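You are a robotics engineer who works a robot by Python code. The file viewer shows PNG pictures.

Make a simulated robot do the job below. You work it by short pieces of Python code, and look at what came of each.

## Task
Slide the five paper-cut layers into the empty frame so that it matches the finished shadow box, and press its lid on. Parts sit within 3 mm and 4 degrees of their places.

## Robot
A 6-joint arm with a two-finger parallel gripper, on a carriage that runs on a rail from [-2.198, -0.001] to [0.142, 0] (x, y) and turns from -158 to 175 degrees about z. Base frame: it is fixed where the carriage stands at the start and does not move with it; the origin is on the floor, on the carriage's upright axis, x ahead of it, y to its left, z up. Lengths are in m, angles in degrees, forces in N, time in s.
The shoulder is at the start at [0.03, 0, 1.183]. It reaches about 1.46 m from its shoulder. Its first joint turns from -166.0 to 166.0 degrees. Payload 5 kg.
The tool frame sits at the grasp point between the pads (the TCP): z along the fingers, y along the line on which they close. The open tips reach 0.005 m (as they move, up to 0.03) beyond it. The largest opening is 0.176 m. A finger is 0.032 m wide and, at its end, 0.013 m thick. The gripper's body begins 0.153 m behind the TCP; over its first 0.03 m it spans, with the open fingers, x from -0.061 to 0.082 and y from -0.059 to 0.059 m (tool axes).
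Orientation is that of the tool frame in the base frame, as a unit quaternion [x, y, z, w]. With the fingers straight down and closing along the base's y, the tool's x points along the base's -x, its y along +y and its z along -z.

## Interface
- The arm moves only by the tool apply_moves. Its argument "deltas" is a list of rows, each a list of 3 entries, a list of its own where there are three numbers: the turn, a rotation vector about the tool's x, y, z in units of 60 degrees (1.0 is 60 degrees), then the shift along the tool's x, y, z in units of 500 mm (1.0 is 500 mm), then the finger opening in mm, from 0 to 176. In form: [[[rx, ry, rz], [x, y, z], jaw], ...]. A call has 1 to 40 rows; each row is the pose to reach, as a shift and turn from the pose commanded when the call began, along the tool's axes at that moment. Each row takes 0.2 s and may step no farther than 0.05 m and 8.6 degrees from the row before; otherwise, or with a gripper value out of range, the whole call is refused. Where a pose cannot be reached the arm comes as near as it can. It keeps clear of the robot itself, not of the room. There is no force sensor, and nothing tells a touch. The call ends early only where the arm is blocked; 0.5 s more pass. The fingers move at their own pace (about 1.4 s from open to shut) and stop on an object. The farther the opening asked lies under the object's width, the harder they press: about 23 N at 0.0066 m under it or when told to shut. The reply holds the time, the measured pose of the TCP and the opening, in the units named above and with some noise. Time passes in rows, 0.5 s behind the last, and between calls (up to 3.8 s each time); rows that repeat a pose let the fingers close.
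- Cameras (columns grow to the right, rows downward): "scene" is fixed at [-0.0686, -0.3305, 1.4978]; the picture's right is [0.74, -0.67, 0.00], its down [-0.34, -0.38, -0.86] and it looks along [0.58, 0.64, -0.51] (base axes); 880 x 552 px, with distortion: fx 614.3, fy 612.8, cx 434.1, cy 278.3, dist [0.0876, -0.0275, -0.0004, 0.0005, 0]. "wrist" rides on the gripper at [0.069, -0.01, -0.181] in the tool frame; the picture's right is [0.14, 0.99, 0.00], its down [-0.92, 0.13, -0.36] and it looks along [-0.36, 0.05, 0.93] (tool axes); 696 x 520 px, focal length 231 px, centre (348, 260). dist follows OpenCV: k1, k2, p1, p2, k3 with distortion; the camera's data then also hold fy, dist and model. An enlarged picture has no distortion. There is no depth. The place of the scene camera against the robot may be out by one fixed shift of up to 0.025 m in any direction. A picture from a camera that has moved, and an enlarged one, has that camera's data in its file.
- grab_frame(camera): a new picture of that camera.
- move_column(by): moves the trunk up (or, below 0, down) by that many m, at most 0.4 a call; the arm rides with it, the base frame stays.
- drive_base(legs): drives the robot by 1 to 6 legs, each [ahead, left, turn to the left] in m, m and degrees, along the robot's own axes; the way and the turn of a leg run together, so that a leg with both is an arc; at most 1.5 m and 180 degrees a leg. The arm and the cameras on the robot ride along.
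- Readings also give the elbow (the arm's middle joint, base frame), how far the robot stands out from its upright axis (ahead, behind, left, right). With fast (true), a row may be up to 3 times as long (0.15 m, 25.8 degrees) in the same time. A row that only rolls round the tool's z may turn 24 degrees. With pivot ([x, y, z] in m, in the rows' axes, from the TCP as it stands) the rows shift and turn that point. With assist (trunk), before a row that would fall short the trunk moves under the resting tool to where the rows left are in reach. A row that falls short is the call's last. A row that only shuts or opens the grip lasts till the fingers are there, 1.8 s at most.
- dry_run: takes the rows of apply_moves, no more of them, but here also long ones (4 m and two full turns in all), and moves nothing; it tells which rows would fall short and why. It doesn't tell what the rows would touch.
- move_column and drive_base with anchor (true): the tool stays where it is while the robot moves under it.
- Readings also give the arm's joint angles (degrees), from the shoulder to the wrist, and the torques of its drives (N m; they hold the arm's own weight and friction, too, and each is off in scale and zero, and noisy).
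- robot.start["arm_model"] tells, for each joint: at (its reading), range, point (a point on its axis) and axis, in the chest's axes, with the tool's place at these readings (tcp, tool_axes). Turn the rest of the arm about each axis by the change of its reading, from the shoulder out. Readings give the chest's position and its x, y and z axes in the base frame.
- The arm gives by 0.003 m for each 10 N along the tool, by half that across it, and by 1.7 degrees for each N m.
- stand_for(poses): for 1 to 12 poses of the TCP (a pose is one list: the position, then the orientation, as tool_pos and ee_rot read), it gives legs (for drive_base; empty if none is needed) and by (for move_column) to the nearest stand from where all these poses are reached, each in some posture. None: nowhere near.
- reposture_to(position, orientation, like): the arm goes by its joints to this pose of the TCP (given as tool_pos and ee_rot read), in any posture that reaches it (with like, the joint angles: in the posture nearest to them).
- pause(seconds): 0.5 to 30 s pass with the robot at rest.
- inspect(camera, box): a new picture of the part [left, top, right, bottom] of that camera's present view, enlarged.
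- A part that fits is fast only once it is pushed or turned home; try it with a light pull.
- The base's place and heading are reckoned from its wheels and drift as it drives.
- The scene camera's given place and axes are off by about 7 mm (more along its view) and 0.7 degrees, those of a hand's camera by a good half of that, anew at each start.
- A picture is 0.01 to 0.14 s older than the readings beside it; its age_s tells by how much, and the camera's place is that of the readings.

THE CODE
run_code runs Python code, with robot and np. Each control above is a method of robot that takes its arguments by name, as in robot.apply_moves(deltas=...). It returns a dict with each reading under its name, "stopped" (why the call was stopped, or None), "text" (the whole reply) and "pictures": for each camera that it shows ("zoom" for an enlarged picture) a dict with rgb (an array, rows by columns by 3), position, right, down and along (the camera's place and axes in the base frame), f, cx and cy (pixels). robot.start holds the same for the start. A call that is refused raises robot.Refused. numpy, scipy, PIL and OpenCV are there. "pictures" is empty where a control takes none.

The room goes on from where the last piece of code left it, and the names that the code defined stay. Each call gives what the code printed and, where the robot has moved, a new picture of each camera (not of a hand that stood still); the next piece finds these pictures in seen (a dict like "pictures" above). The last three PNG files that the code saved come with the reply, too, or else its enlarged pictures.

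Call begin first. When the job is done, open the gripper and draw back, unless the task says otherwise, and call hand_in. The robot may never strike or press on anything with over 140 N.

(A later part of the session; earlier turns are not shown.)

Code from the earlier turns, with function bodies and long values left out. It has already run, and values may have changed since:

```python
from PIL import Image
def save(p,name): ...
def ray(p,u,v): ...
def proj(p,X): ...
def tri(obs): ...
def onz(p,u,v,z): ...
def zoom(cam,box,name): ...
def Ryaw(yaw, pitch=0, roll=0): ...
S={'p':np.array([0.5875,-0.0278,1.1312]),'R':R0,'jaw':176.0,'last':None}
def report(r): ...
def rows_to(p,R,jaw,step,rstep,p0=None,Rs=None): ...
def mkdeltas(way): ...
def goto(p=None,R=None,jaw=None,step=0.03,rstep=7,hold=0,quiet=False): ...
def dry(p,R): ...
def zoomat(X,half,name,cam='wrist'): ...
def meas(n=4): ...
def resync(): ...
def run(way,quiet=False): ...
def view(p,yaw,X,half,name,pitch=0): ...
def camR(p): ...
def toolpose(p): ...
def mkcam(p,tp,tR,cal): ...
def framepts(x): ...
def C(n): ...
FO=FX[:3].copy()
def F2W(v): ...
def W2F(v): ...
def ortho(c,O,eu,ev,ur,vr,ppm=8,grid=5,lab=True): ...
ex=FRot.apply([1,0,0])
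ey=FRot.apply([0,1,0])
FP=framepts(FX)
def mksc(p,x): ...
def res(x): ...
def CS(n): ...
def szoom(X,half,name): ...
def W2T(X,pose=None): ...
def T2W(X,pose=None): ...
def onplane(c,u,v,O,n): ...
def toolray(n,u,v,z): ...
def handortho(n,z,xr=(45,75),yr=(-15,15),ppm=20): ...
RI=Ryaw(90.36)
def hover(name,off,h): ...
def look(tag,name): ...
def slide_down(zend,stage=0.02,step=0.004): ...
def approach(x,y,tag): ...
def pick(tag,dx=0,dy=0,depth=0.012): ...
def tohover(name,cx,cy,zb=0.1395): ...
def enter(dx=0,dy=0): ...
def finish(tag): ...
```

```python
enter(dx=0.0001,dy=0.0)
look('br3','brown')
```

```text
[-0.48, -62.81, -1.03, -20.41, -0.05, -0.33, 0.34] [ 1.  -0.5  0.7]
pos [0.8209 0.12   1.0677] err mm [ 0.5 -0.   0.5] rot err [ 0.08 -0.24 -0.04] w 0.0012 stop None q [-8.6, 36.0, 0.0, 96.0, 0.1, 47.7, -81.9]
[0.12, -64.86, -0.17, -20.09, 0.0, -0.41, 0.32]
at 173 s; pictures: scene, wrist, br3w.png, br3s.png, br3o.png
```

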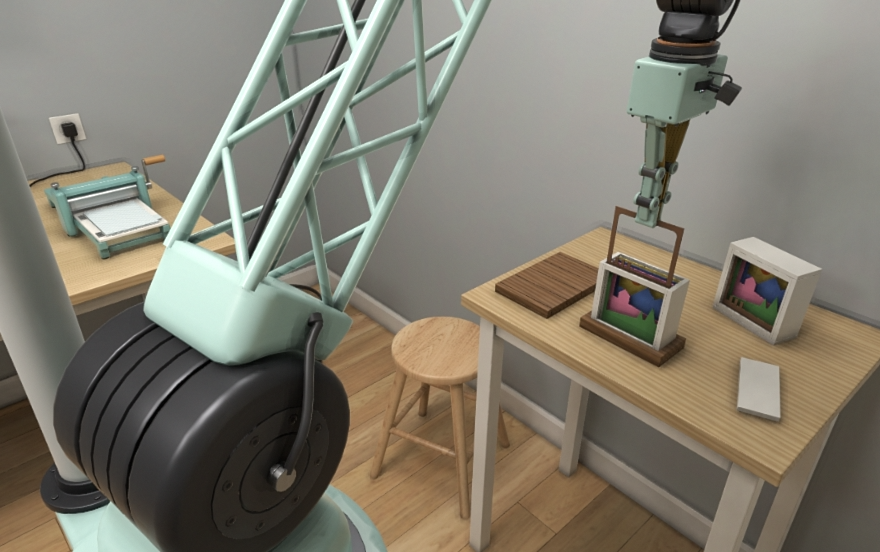

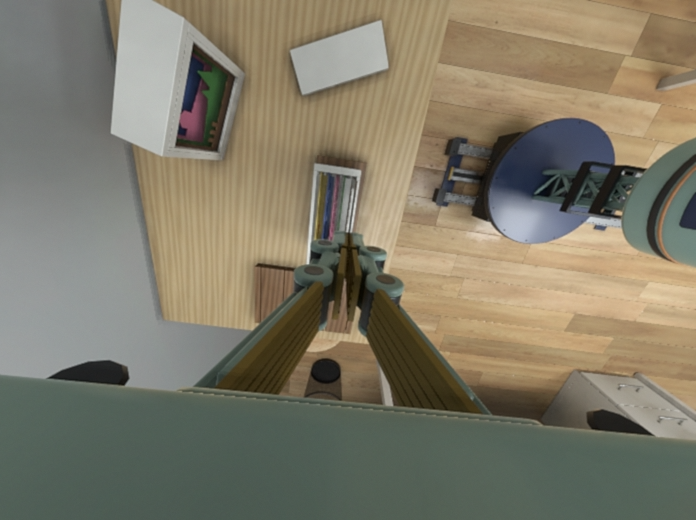

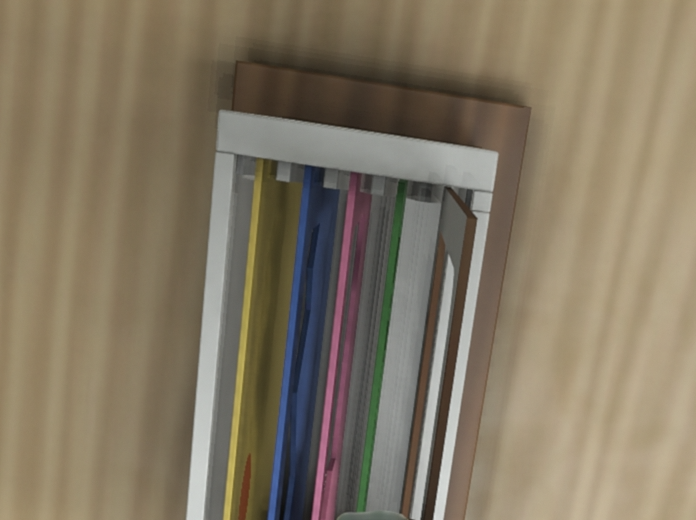

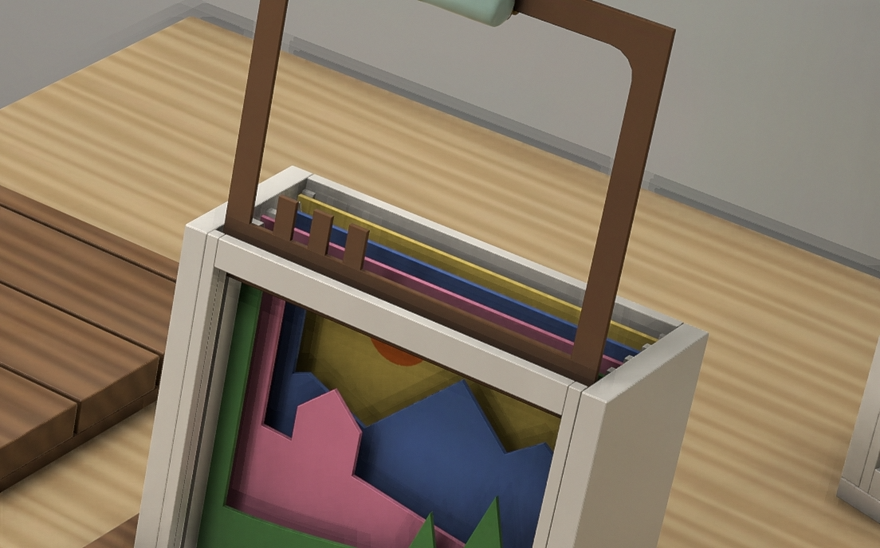

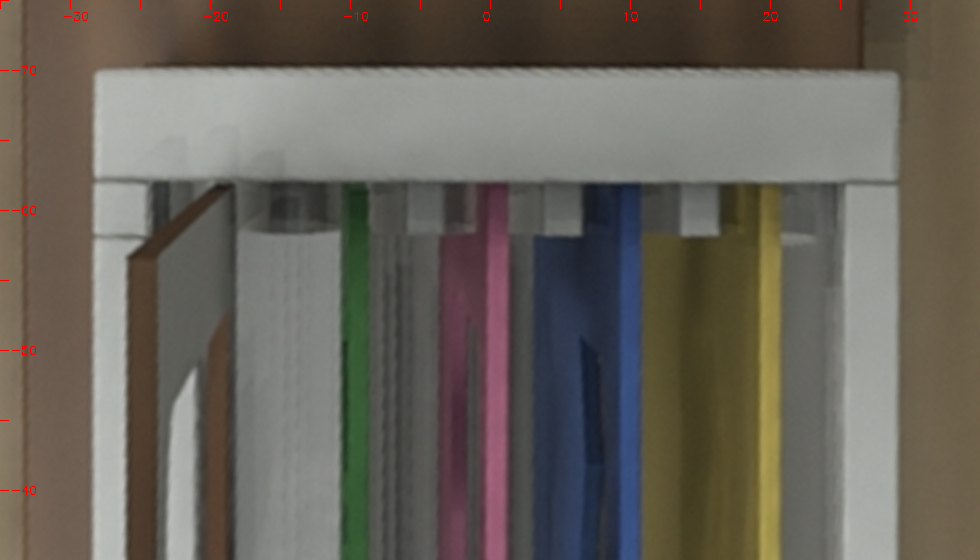

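```python
goto(S['p']+[0.0005,0,-0.012],step=0.003,quiet=True)
finish('br4')
szoom([0.99,-0.055,0.87],100,'finS')
```

```text
1.0352 [ 0.3 -0.9 -0.4] [-0.04, -65.66, -0.71, -19.12, -0.13, -0.35, 0.39] 0.0012
1.0152 [-0.3  0.1  0.1] [-0.02, -66.93, -0.34, -19.06, 0.05, -0.49, 0.27] 0.0012
0.9952 [ 0.7 -1.3  1.3] [0.47, -66.97, -0.91, -18.1, -0.16, -0.47, 0.3] 0.0012
0.9752 [-1.  -0.3  0.5] [-0.35, -66.54, -0.43, -18.62, -0.2, -0.42, 0.26] 0.0012
0.973 [ 1.3 -0.5 -0.1] [0.54, -67.36, -0.46, -18.06, 0.0, -0.39, 0.28] 0.0012
pos [0.8211 0.1204 1.0131] err mm [0.2 0.4 0.1] rot err [ 0.08 -0.24 -0.04] w 0.0101 stop None q [-8.6, 39.0, 0.0, 97.8, 0.1, 42.9, -81.9]
at 183 s; pictures: scene, wrist, br4w.png, br4s.png, finS.png
```

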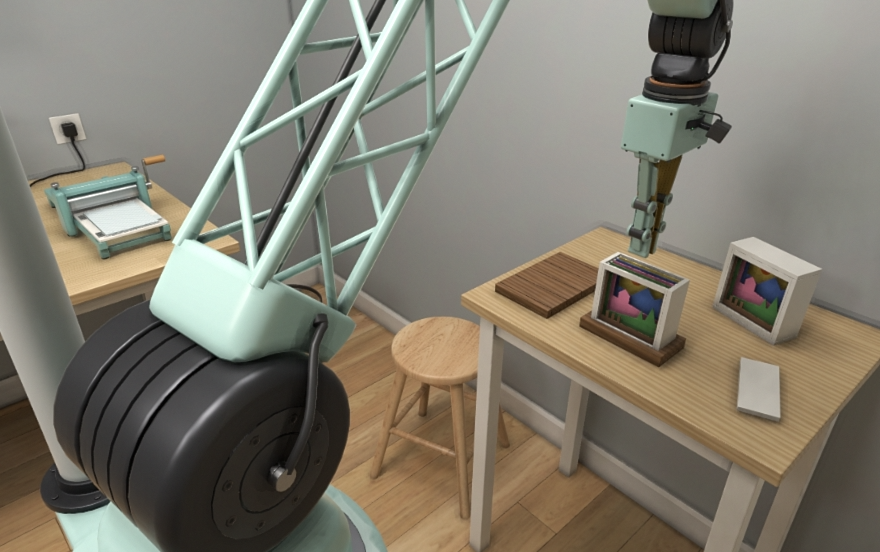

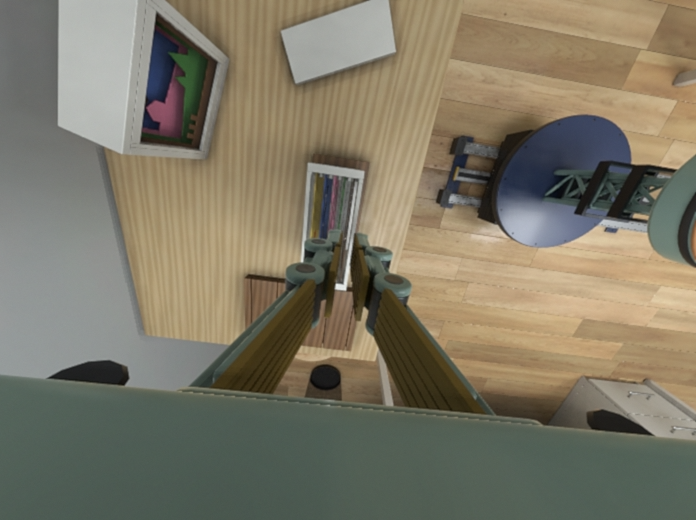

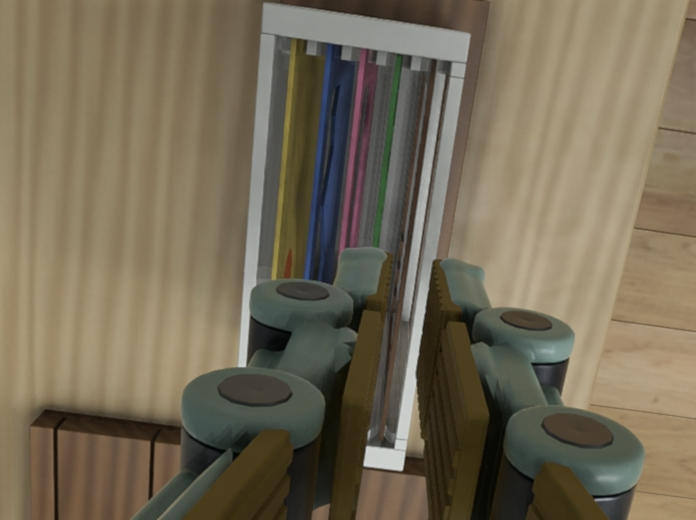

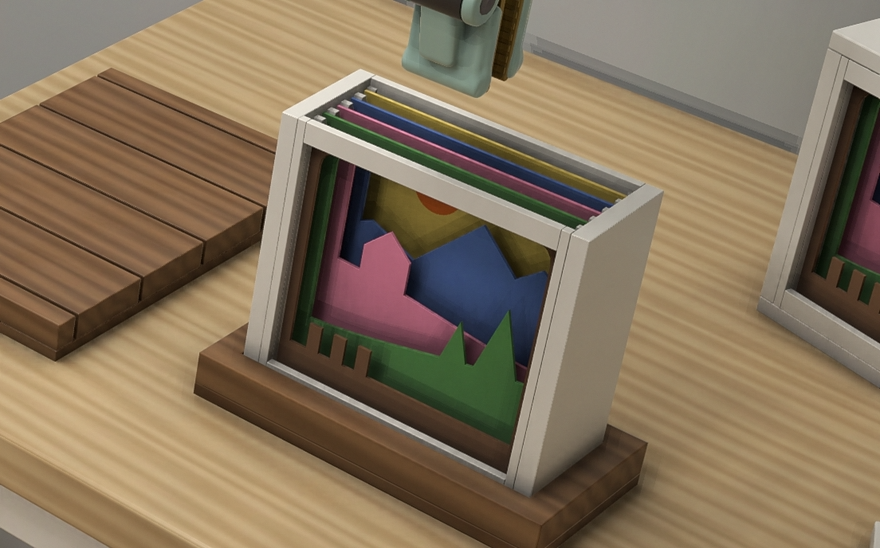

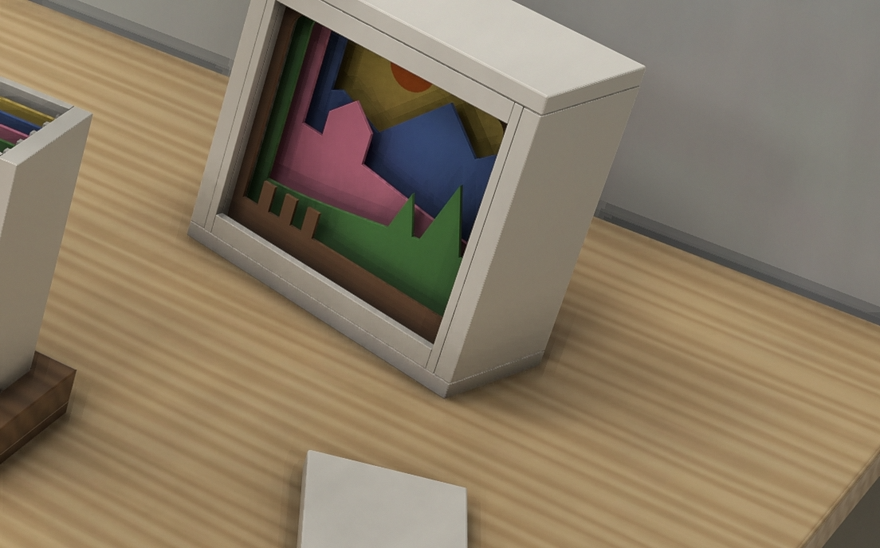

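```python
goto([0.841,0.14,1.04],jaw=176,hold=6,quiet=True)
view([0.841,0.15,1.03],90.36,FO,105,'top1')
LC=np.array([0.83,-0.11,0.81])
goto([0.80,-0.08,1.04],Ryaw(60),quiet=True)
view([0.80,-0.10,0.99],25,LC,70,'l1')
view([0.84,-0.14,0.99],-20,LC,70,'l2')
```

```text
pos [0.8419 0.1499 1.03  ] err mm [ 0.9 -0.1  0. ] rot err [ 0.   -0.32 -0.04] w 0.1761 stop None q [-10.5, 39.8, 0.0, 93.5, 0.0, 46.4, -79.9]
pos [ 0.7987 -0.0997  0.9897] err mm [-1.3  0.3 -0.3] rot err [ 0.02 -0.11  0.07] w 0.1761 stop None q [7.5, 39.0, 0.0, 101.7, 0.2, 39.3, -32.6]
pos [ 0.8388 -0.1406  0.9906] err mm [-1.2 -0.6  0.6] rot err [ 0.03 -0.47 -0.15] w 0.1761 stop None q [9.9, 41.8, 0.0, 95.3, 0.2, 42.5, 10.2]
at 191 s; pictures: scene, wrist, top1.png, l1.png, l2.png
```

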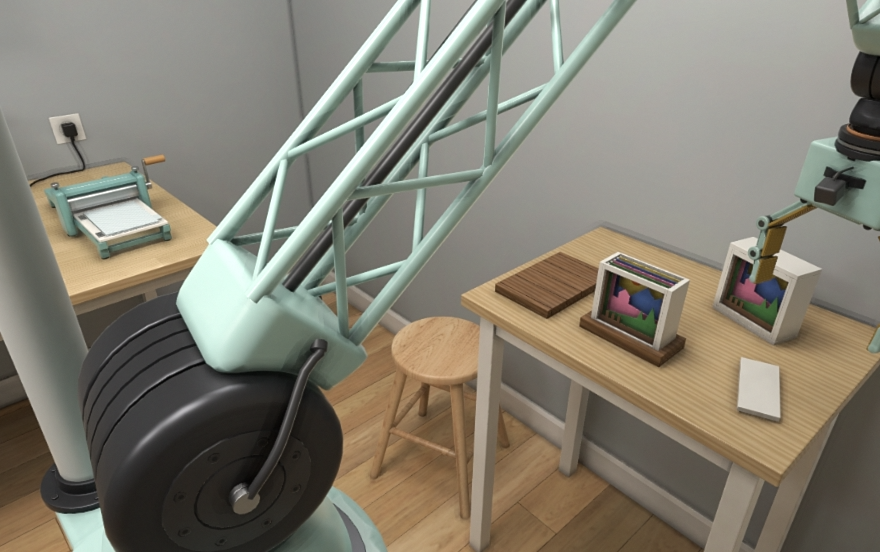

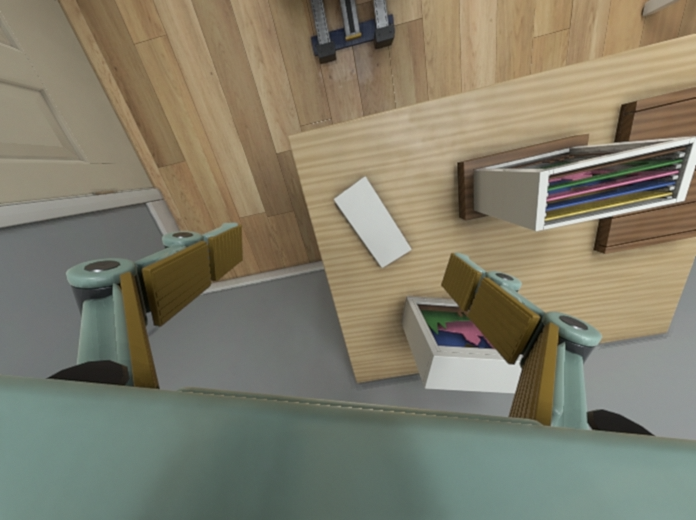

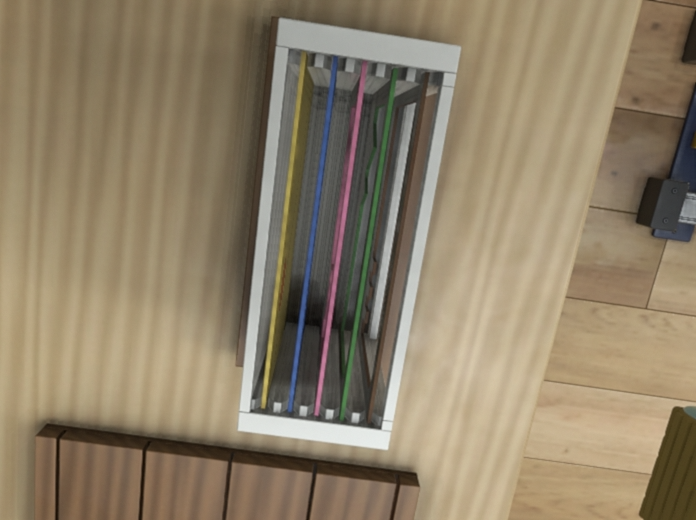

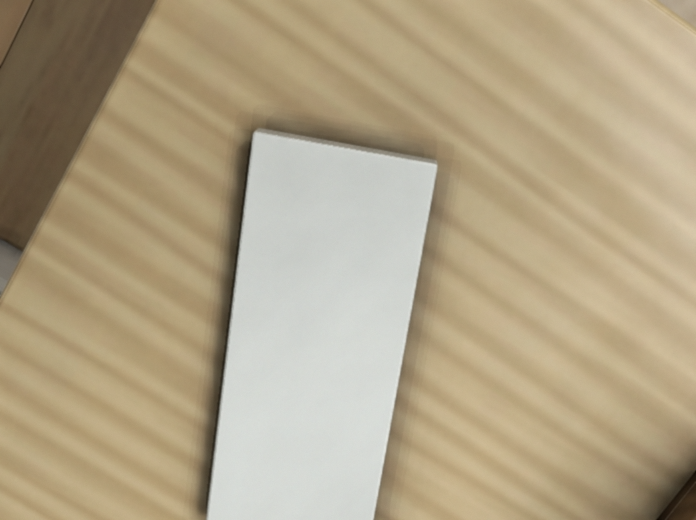

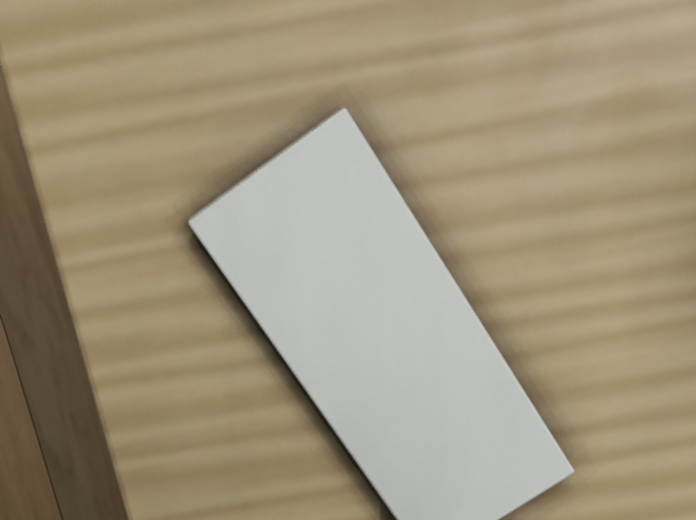

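```python
LC=np.array([0.85,-0.10,0.805])
zoomat(LC,85,'l3')
view([0.85,-0.10,1.0],25,LC,85,'l4')
szoom(LC,73,'l5')
```

```text
pos [ 0.8493 -0.0995  1.0007] err mm [-0.7  0.5  0.7] rot err [ 0.02 -0.11  0.18] w 0.1761 stop None q [6.9, 41.6, 0.0, 94.1, -0.2, 44.1, -32.0]
at 193 s; pictures: scene, wrist, l3.png, l4.png, l5.png
```

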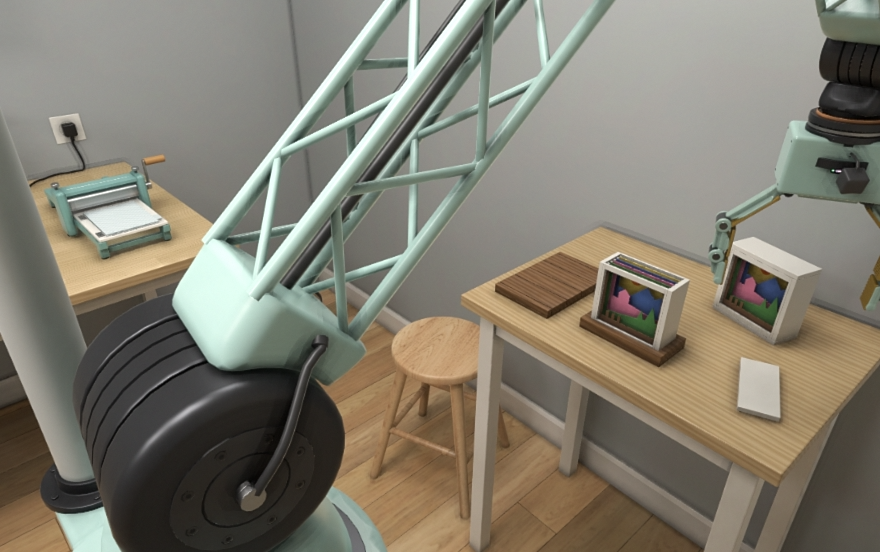

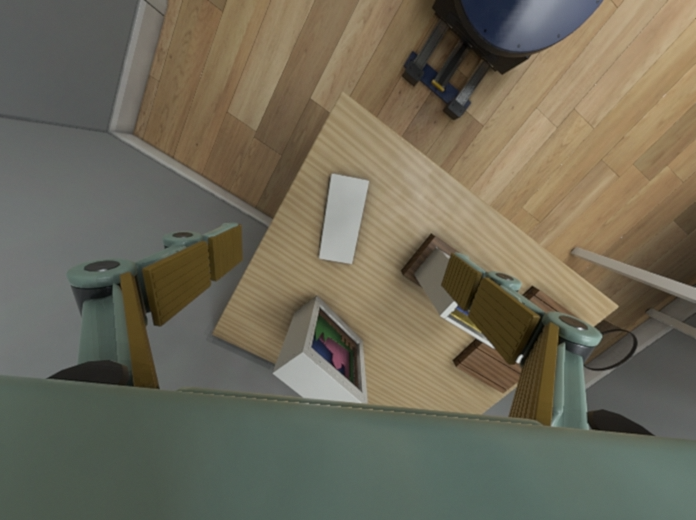

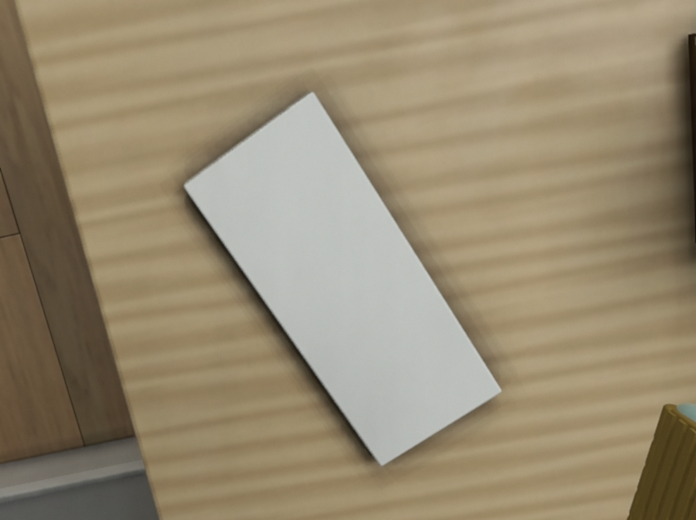

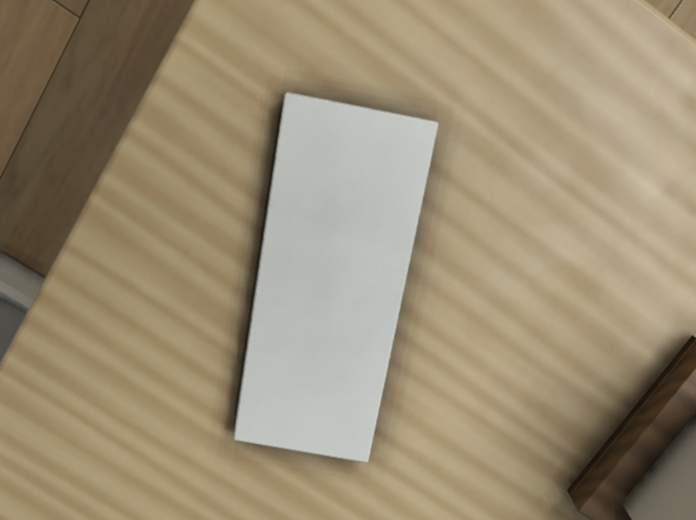

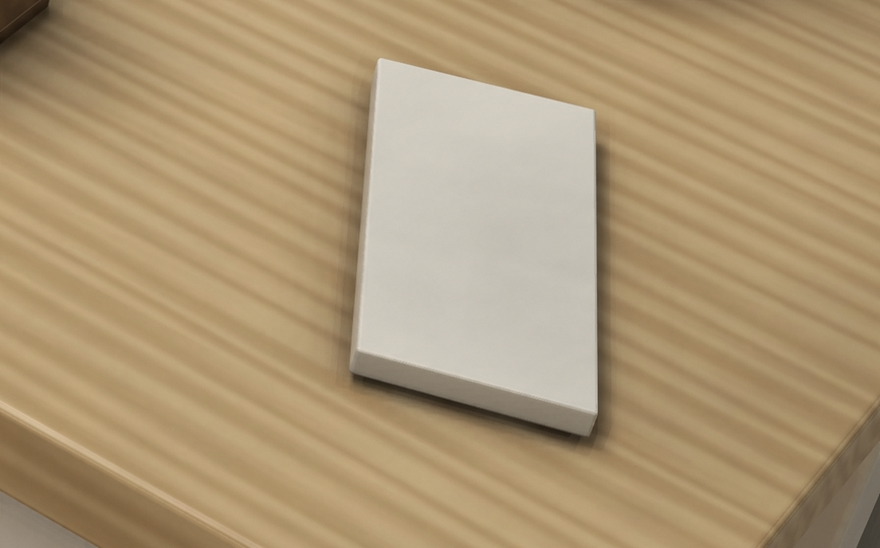

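```python
LOB={'a':[('l3',184,186),('l4',286,93),('l2',188,221),('l1',255,131)], # near, -y
'b':[('l3',314,93),('l4',438,123),('l2',346,109),('l1',437,163)], # near, +y
'c':[('l3',502,391),('l4',368,462),('l2',575,471)],
'd':[('l3',382,465),('l4',235,440)]}
SOB={'a':(598,413),'b':(358,349),'c':(379,58),'d':(595,110)}
LD={}
for k in LOB:
    X,e=tri([(C(n),u,v) for n,u,v in LOB[k]]);X2,e2=tri([(C(n),u,v) for n,u,v in LOB[k]]+[(CS('l5'),*SOB[k])])
    LD[k]=X2;print(k,X,np.array(e),X2,np.array(e2))
z=np.mean([LD[k][2] for k in LD]);print(z)
for n,idx in(('l3',0),('l4',1)):
    P={k:onz(C(n),*LOB[k][idx][1:],z) for k in LOB}
    ctr=np.mean(list(P.values()),0);ax=(P['c']+P['d']-P['a']-P['b'])/2;wd=(P['b']+P['c']-P['a']-P['d'])/2
    print(n,ctr,np.linalg.norm(ax),np.linalg.norm(wd),np.degrees(np.arctan2(ax[1],ax[0])),np.degrees(np.arctan2(-wd[0],wd[1])))
# thickness
for k,uv in(('a',(590,436)),('b',(351,372))):
    for dz in (0.006,0.008,0.010): print(k,dz,proj(CS('l5'),LD[k]-[0,0,dz])-proj(CS('l5'),LD[k]),np.array(uv)-SOB[k])
# table height from the stand's foot and the rack's foot
bfr=FP['bFR']
for zz in(0.795,0.80,0.805): print(zz,proj(CS('sb'),[bfr[0],bfr[1],zz]),'seen',(514,515))
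```

```text
a [ 0.8085 -0.1529  0.8261] [0.2 0.4 0.6 0.5] [ 0.8095 -0.1537  0.8175] [0.3 0.5 0.7 1.  0.8]
b [ 0.7875 -0.1019  0.8217] [0.4 0.2 0.4 0.8] [ 0.7878 -0.1016  0.8166] [0.4 0.3 0.4 0.9 0.2]
c [ 0.9205 -0.0435  0.7962] [0.1 0.1 0.1] [ 0.913  -0.048   0.8162] [0.4 0.8 0.5 0.1]
d [ 0.9432 -0.0981  0.7972] [0.1 0.1] [ 0.9349 -0.1     0.8168] [0.9 0.4 0.6]
0.8167945615132605
l3 [ 0.8609 -0.1005  0.8168] 0.13596538116390547 0.056257629202867206 23.271491999829415 22.83168485888041
l4 [ 0.8615 -0.1008  0.8168] 0.136609522112156 0.05614179749612657 22.788863197822433 22.834560805570437
a 0.006 [[-6.6266 17.2305]] [-8 23]
a 0.008 [[-8.826  22.9494]] [-8 23]
a 0.01 [[-11.0207  28.6561]] [-8 23]
b 0.006 [[-5.7384 17.0577]] [-7 23]
b 0.008 [[-7.6432 22.7198]] [-7 23]
b 0.01 [[-9.544 28.37 ]] [-7 23]
0.795 [[508.502  526.9995]] seen (514, 515)
0.8 [[510.5993 518.321 ]] seen (514, 515)
0.805 [[512.7066 509.6012]] seen (514, 515)
at 193 s; pictures: none, as the robot has not moved
```

```python
LCt=np.array([0.8615,-0.1007,0.815])
RL=Ryaw(22.9)
goto([LCt[0],LCt[1],0.95],RL,jaw=72,hold=4,quiet=True)
goto([LCt[0],LCt[1],0.855],step=0.02,hold=2)
zoomat(T2W([0.01,0,0.03]),100,'l6')
szoom(LCt+[0,0,0.01],73,'l7')
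```

```text
pos [ 0.8623 -0.1021  0.855 ] err mm [ 0.8 -1.4  0. ] rot err [ 0.16 -0.2  -0.06] w 0.0721 stop None q [7.0, 51.5, 0.0, 94.3, 0.3, 34.0, -30.1]
at 196 s; pictures: scene, wrist, l6.png, l7.png
```

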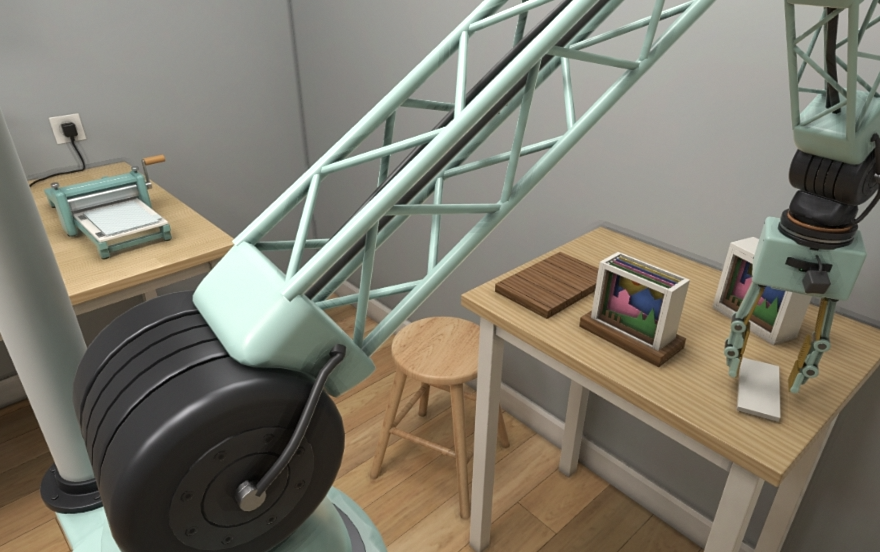

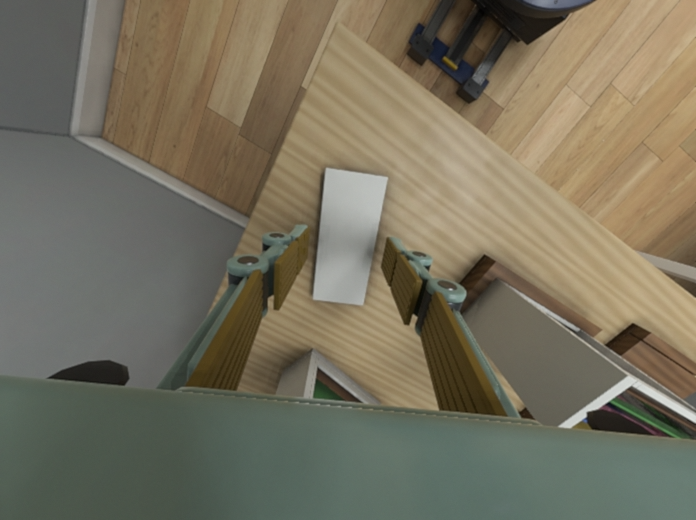

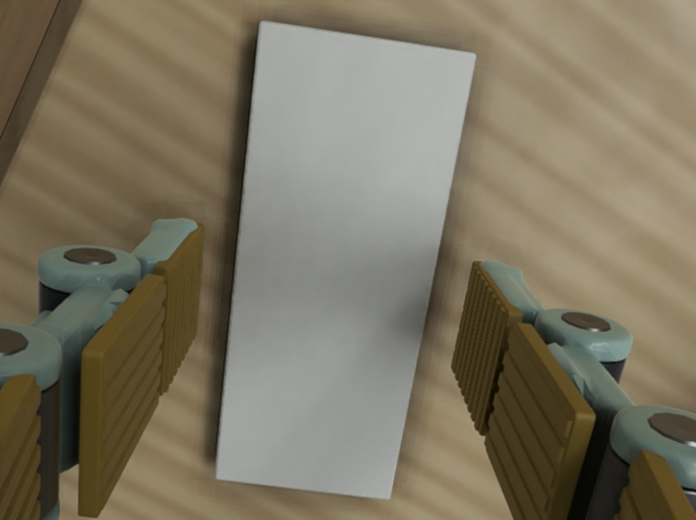

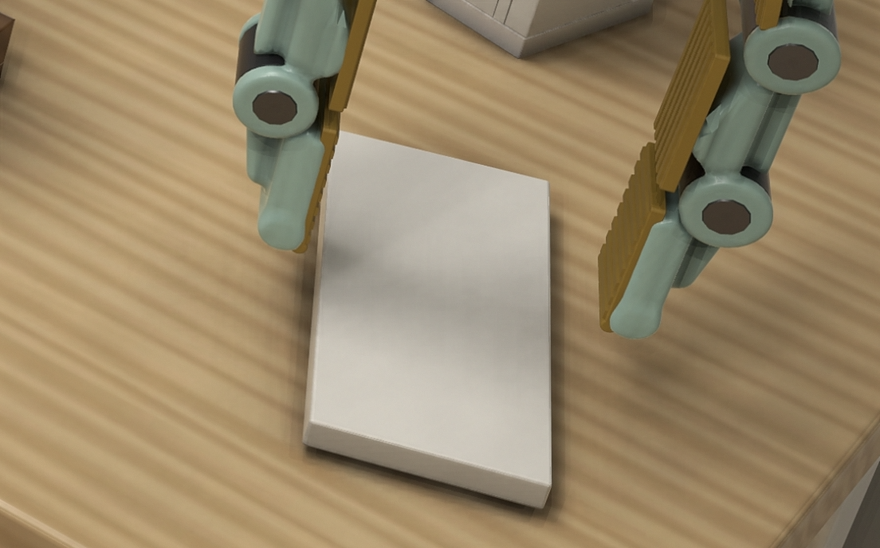

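```python
for nm,w,s_ in(('tip -y',(204,226),(600,330)),('tip +y',(475,261),(305,253))):
    X,e=tri([(C('l6'),*w),(CS('l7'),*s_)]);print(nm,X,np.array(e),W2T(X)*1000)
W6={'a':(260,20),'b':(476,53),'c':(391,499),'d':(216,479)};S7={'a':(552,484),'b':(311,421),'d':(549,181)}
for k in S7:
    X,e=tri([(C('l6'),*W6[k]),(CS('l7'),*S7[k])]);print(k,X,np.array(e),W2T(X)*1000)
for z in(0.812,0.814,0.816):
    P={k:W2T(onz(C('l6'),*W6[k],z))*1000 for k in W6}
    ctr=np.mean(list(P.values()),0);ax=-(P['c']+P['d']-P['a']-P['b'])/2;wd=(P['b']+P['c']-P['a']-P['d'])/2
    print(z,ctr,np.linalg.norm(ax),np.linalg.norm(wd),np.degrees(np.arctan2(ax[1],ax[0])))
```

```text
tip -y [ 0.861  -0.1408  0.831 ] [0.6 0.6] [ 16.0477 -36.7751  23.9923]
tip +y [ 0.8321 -0.0747  0.8318] [0.1 0.1] [17.0047 35.3549 23.1725]
a [ 0.8105 -0.1537  0.817 ] [0.6 0.6] [ 67.6019 -28.9333  38.0101]
b [ 0.7884 -0.1015  0.816 ] [0.1 0.1] [67.6119 27.6931 39.025 ]
d [ 0.935  -0.1001  0.817 ] [0.5 0.5] [-67.9724 -28.0928  38.0045]
0.812 [-1.6896  0.1477 43.    ] 138.44415462830506 57.16141083312423 -0.2805093689021031
0.814 [-1.0602  0.0648 41.    ] 137.2126220555043 56.65293043149775 -0.2805093689021049
0.816 [-0.4309 -0.0181 39.    ] 135.98108948270342 56.14445002987123 -0.2805093689021145
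at 196 s; pictures: none, as the robot has not moved
```

```python
RL=Ryaw(23.1)
pL=T2W([-0.0004,0.0,0]);
goto([pL[0],pL[1],0.845],RL,jaw=64,step=0.005,hold=1,quiet=True)
goto([pL[0],pL[1],0.835],step=0.003,hold=2)
print(S['last']['joint torques'])
zoomat(T2W([0.0,0,0.02]),105,'l8')
szoom(LCt+[0,0,0.0],73,'l9')
```

```text
pos [ 0.8632 -0.1002  0.8368] err mm [1.3 0.3 1.8] rot err [ 0.16 -0.2  -0.14] w 0.0639 stop None q [7.0, 52.9, 0.0, 94.3, 0.3, 32.7, -30.0]
[0.32, -74.33, -0.72, -15.64, 0.03, -0.41, 0.25]
at 198 s; pictures: scene, wrist, l8.png, l9.png
```

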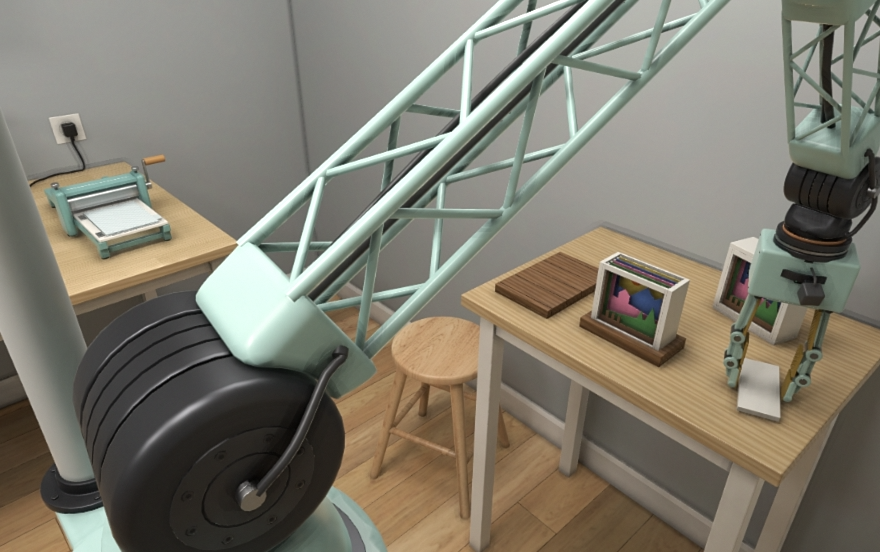

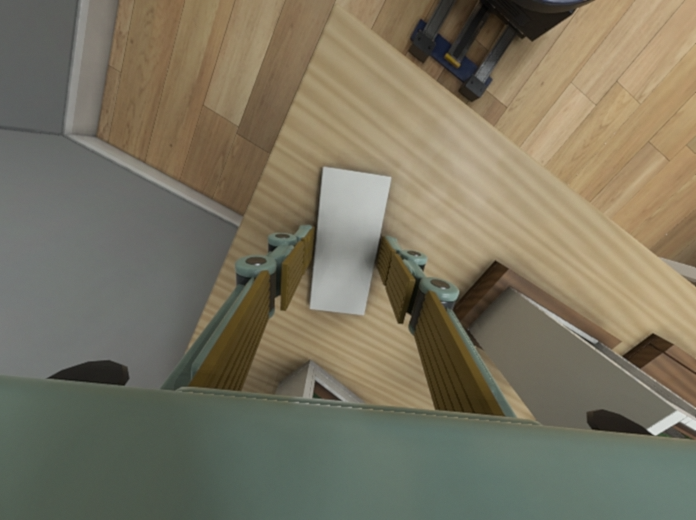

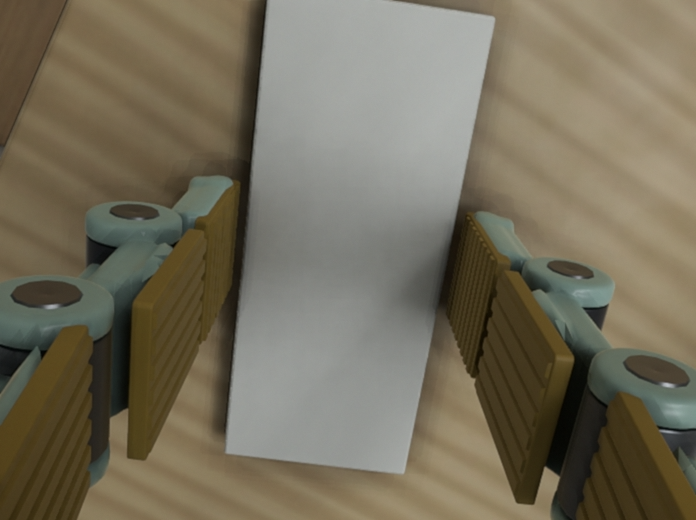

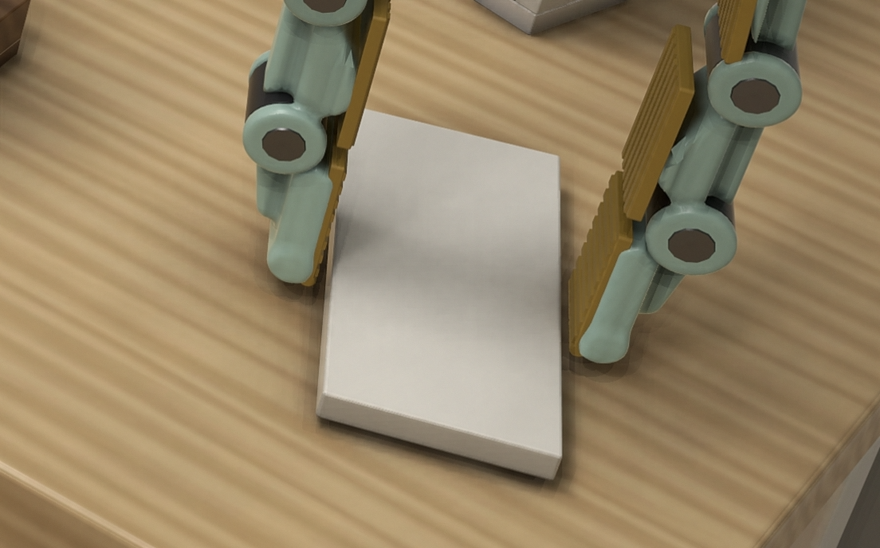

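```python
for nm,w,s_ in(('tip -y',(240,182),(571,355)),('tip +y',(467,213),(313,287))):
    X,e=tri([(C('l8'),*w),(CS('l9'),*s_)]);print(nm,X,np.array(e),W2T(X)*1000)
goto(S['p']+[0,0,-0.0013],hold=1,quiet=True)
goto(jaw=48,hold=3)
print(S['last']['joint torques'])
szoom(LCt+[0,0,0.0],73,'l10')
goto(S['p']+[0,0,0.02],step=0.004,hold=1)
zoomat(T2W([0.01,0,0.02]),115,'l11')
szoom(LCt+[0,0,0.02],73,'l12')
```

```text
tip -y [ 0.8595 -0.1369  0.8108] [0.6 0.6] [ 16.4408 -32.5388  24.1669]
tip +y [ 0.8343 -0.0779  0.8107] [0.2 0.2] [16.4768 31.6198 24.2687]
pos [ 0.8633 -0.1018  0.8339] err mm [ 1.4 -1.3  0.2] rot err [ 0.16 -0.2  -0.26] w 0.0578 stop None q [6.9, 53.0, 0.0, 94.2, 0.2, 32.6, -30.0]
[0.25, -74.55, -0.41, -15.48, -0.05, -0.44, 0.37]
pos [ 0.8629 -0.1008  0.8554] err mm [ 1.  -0.3  1.7] rot err [ 0.18 -0.31 -0.26] w 0.0578 stop None q [7.0, 51.5, 0.0, 94.4, 0.3, 33.9, -30.0]
at 201 s; pictures: scene, wrist, l10.png, l11.png, l12.png
```

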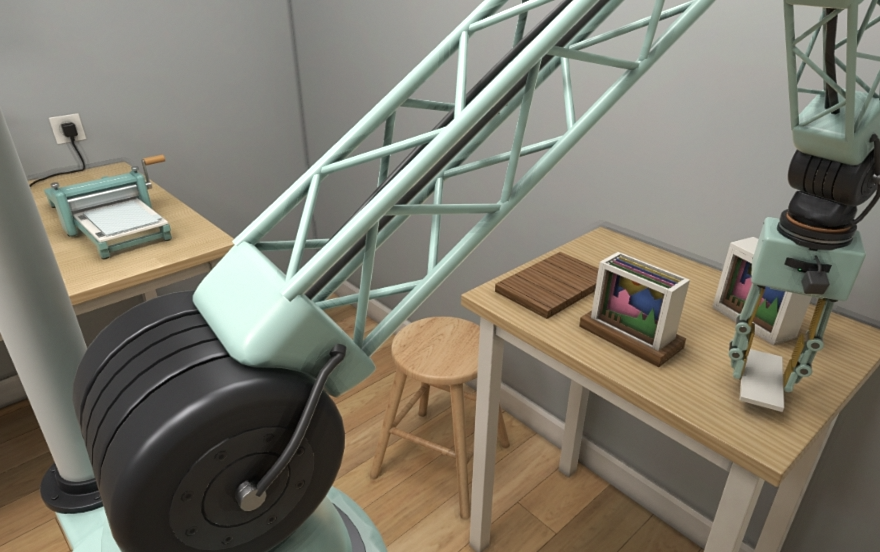

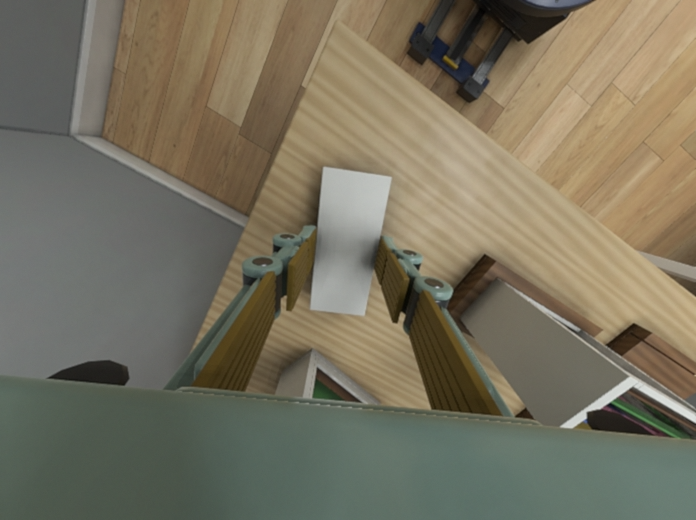

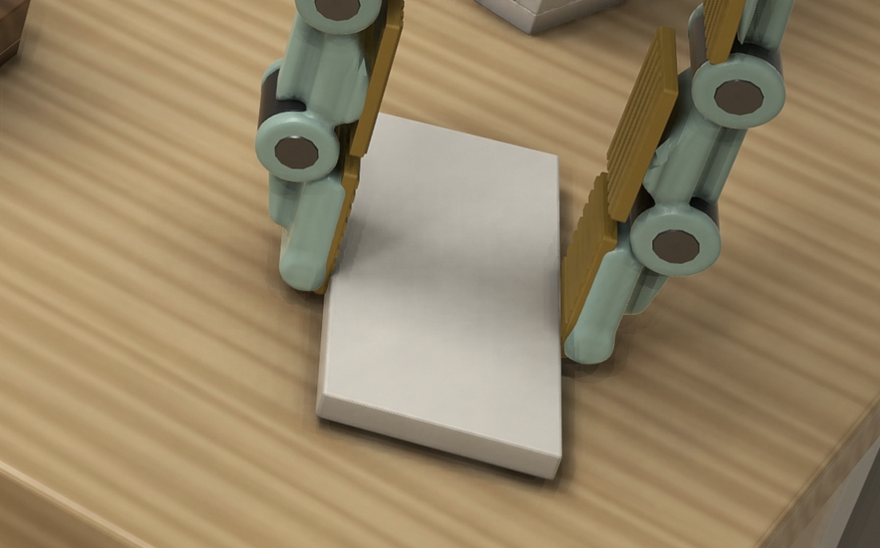

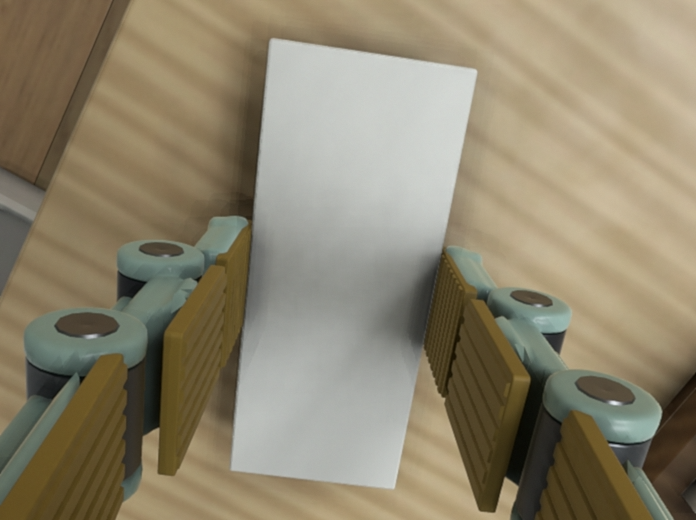

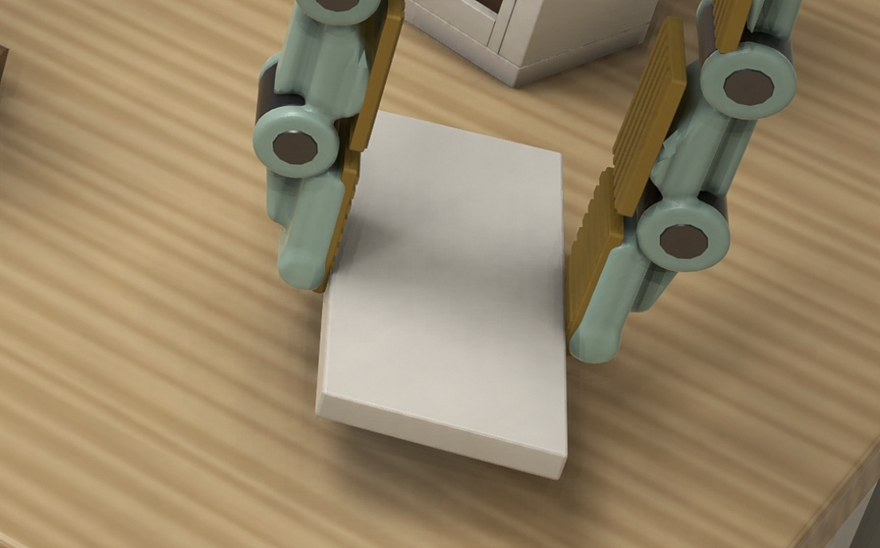

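```python
W11={'a':(270,38),'b':(477,69),'c':(395,489),'d':(231,470)};S12={'a':(567,456),'b':(323,392),'d':(561,153)}
for k in S12:
    X,e=tri([(C('l11'),*W11[k]),(CS('l12'),*S12[k])]);print(k,np.array(e),W2T(X)*1000)
for z in(0.017,0.019,0.021):
    P={k:toolray('l11',*W11[k],z) for k in W11}
    ctr=np.mean(list(P.values()),0);ax=-(P['c']+P['d']-P['a']-P['b'])/2;wd=(P['b']+P['c']-P['a']-P['d'])/2
    print(z,ctr,np.linalg.norm(ax),np.linalg.norm(P['b']-P['a']),np.linalg.norm(P['c']-P['d']),np.degrees(np.arctan2(ax[1],ax[0])))
goto([S['p'][0],S['p'][1],1.03],step=0.02,quiet=True)
goto([0.841,0.0,1.03],Ryaw(60),step=0.02,rstep=5,quiet=True)
goto([0.841,0.1203,1.03],RI,step=0.02,rstep=5,quiet=True)
goto([0.841,0.1203,0.995],step=0.01,hold=2)
zoomat(T2W([0.01,0,0.02]),115,'l13')
szoom(F2W([0,0,0.01]),73,'l14')
```

```text
a [0.2 0.2] [ 68.1244 -28.7923  17.1064]
b [0.5 0.5] [68.1956 27.8005 17.6329]
d [0.1 0.1] [-65.6906 -27.5922  15.1246]
0.017 [ 0.6777 -0.2802 17.    ] 135.08541965262378 55.741008474845884 55.55653114106916 -0.36659446424753217
0.019 [-0.0101 -0.1908 19.    ] 136.44420708328542 56.30169209179575 56.11535915078161 -0.36659446424753256
0.021 [-0.698  -0.1013 21.    ] 137.80299451394706 56.86237570874561 56.67418716049405 -0.36659446424753217
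pos [0.8417 0.1198 0.9945] err mm [ 0.7 -0.5 -0.5] rot err [ 0.16 -0.16 -0.04] w 0.0578 stop None q [-8.4, 41.5, 0.0, 95.3, 0.1, 43.0, -81.9]
at 208 s; pictures: scene, wrist, l13.png, l14.png
```

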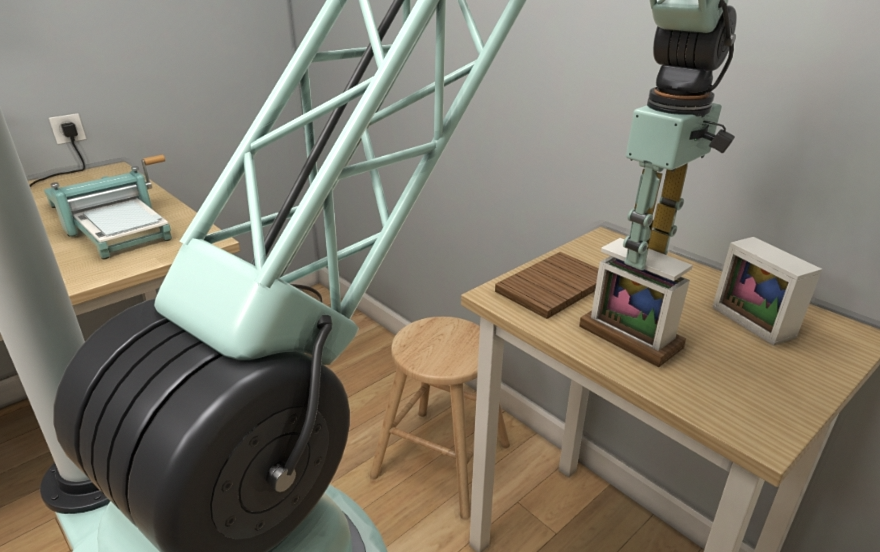

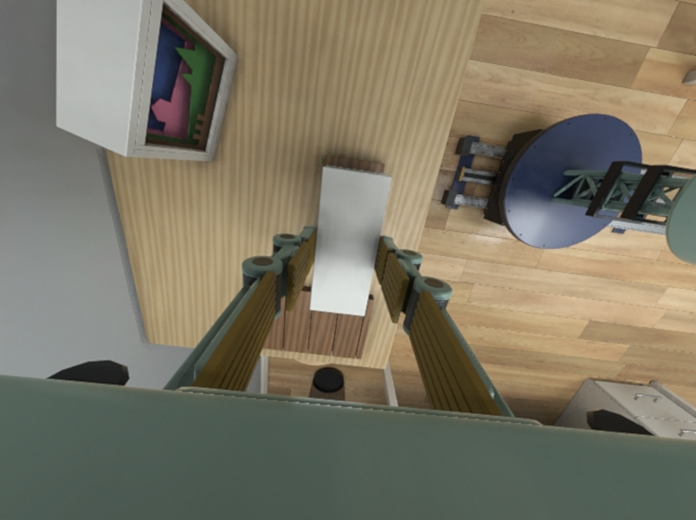

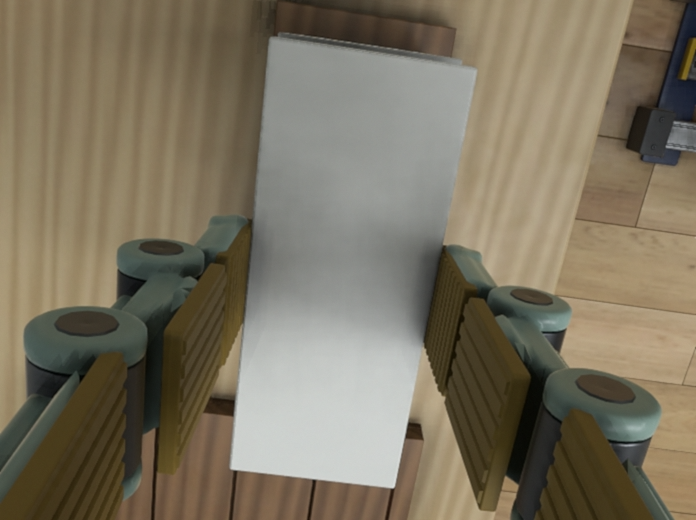

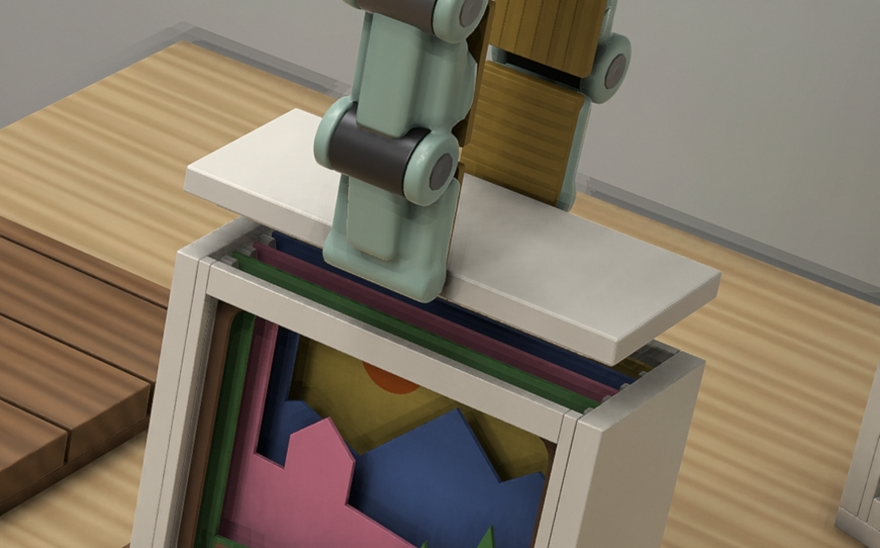

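```python
def lidcmp(tag):
    zoomat(T2W([0.055,0,0.03]),58,tag)
    c=C(tag)
    a=ortho(c,FO,ex,ey,(-35,35),(-78,-58),ppm=16)
    O=FO.copy();O[2]=S['p'][2]-0.0185
    b=ortho(c,O,ex,ey,(-35,35),(-78,-58),ppm=16)
    Image.fromarray(np.vstack([a,b])).save('o1.png')
lidcmp('l15')
W13={'BR':(270,38),'FR':(477,69),'FL':(395,488),'BL':(230,469)};S14={'FL':(186,166),'BL':(297,108),'BR':(721,272),'FR':(617,340)}
for k in W13:
    X,e=tri([(C('l13'),*W13[k]),(CS('l14'),*S14[k])]);print(k,np.array(e),W2F(X)*1000,W2T(X)*1000)
for k,uv in {'FL':(177,251),'FR':(601,430),'BR':(705,360)}.items():
    print(k,W2F(onz(CS('l14'),*uv,FO[2]))*1000)
for z in (0.9755,0.9765,0.9775):
    print(z,[np.round(W2F(onz(CS('l14'),*S14[k],z))*1000,1) for k in('FL','FR','BR','BL')])
```

```text
BR [0.1 0.1] [ 28.9246 -67.5159  28.1289] [ 67.5409 -28.8835  21.1933]
FR [0.2 0.2] [-27.9499 -67.6817  28.5089] [67.7044 27.991  20.8133]
FL [0.4 0.4] [-28.9718  70.911   27.0904] [-70.8883  29.0071  22.2319]
BL [0. 0.] [28.4481 70.8287 27.027 ] [-70.8036 -28.4128  22.2952]
FL [-30.6025  68.6906   0.    ]
FR [-27.7768 -68.8364   0.    ]
BR [ 28.6783 -69.1638   0.    ]
0.9755 [array([-33.3,  68.7,  29.8]), array([-30.2, -68.5,  29.8]), array([ 25.8, -68.7,  29.8]), array([23.4, 68. , 29.8])]
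0.9765 [array([-34.9,  67.7,  30.8]), array([-31.9, -69.2,  30.8]), array([ 24. , -69.4,  30.8]), array([21.6, 67. , 30.8])]
0.9775 [array([-36.6,  66.7,  31.8]), array([-33.6, -69.9,  31.8]), array([ 22.2, -70.1,  31.8]), array([19.8, 66. , 31.8])]
at 208 s; pictures: l15.png, o1.png
```

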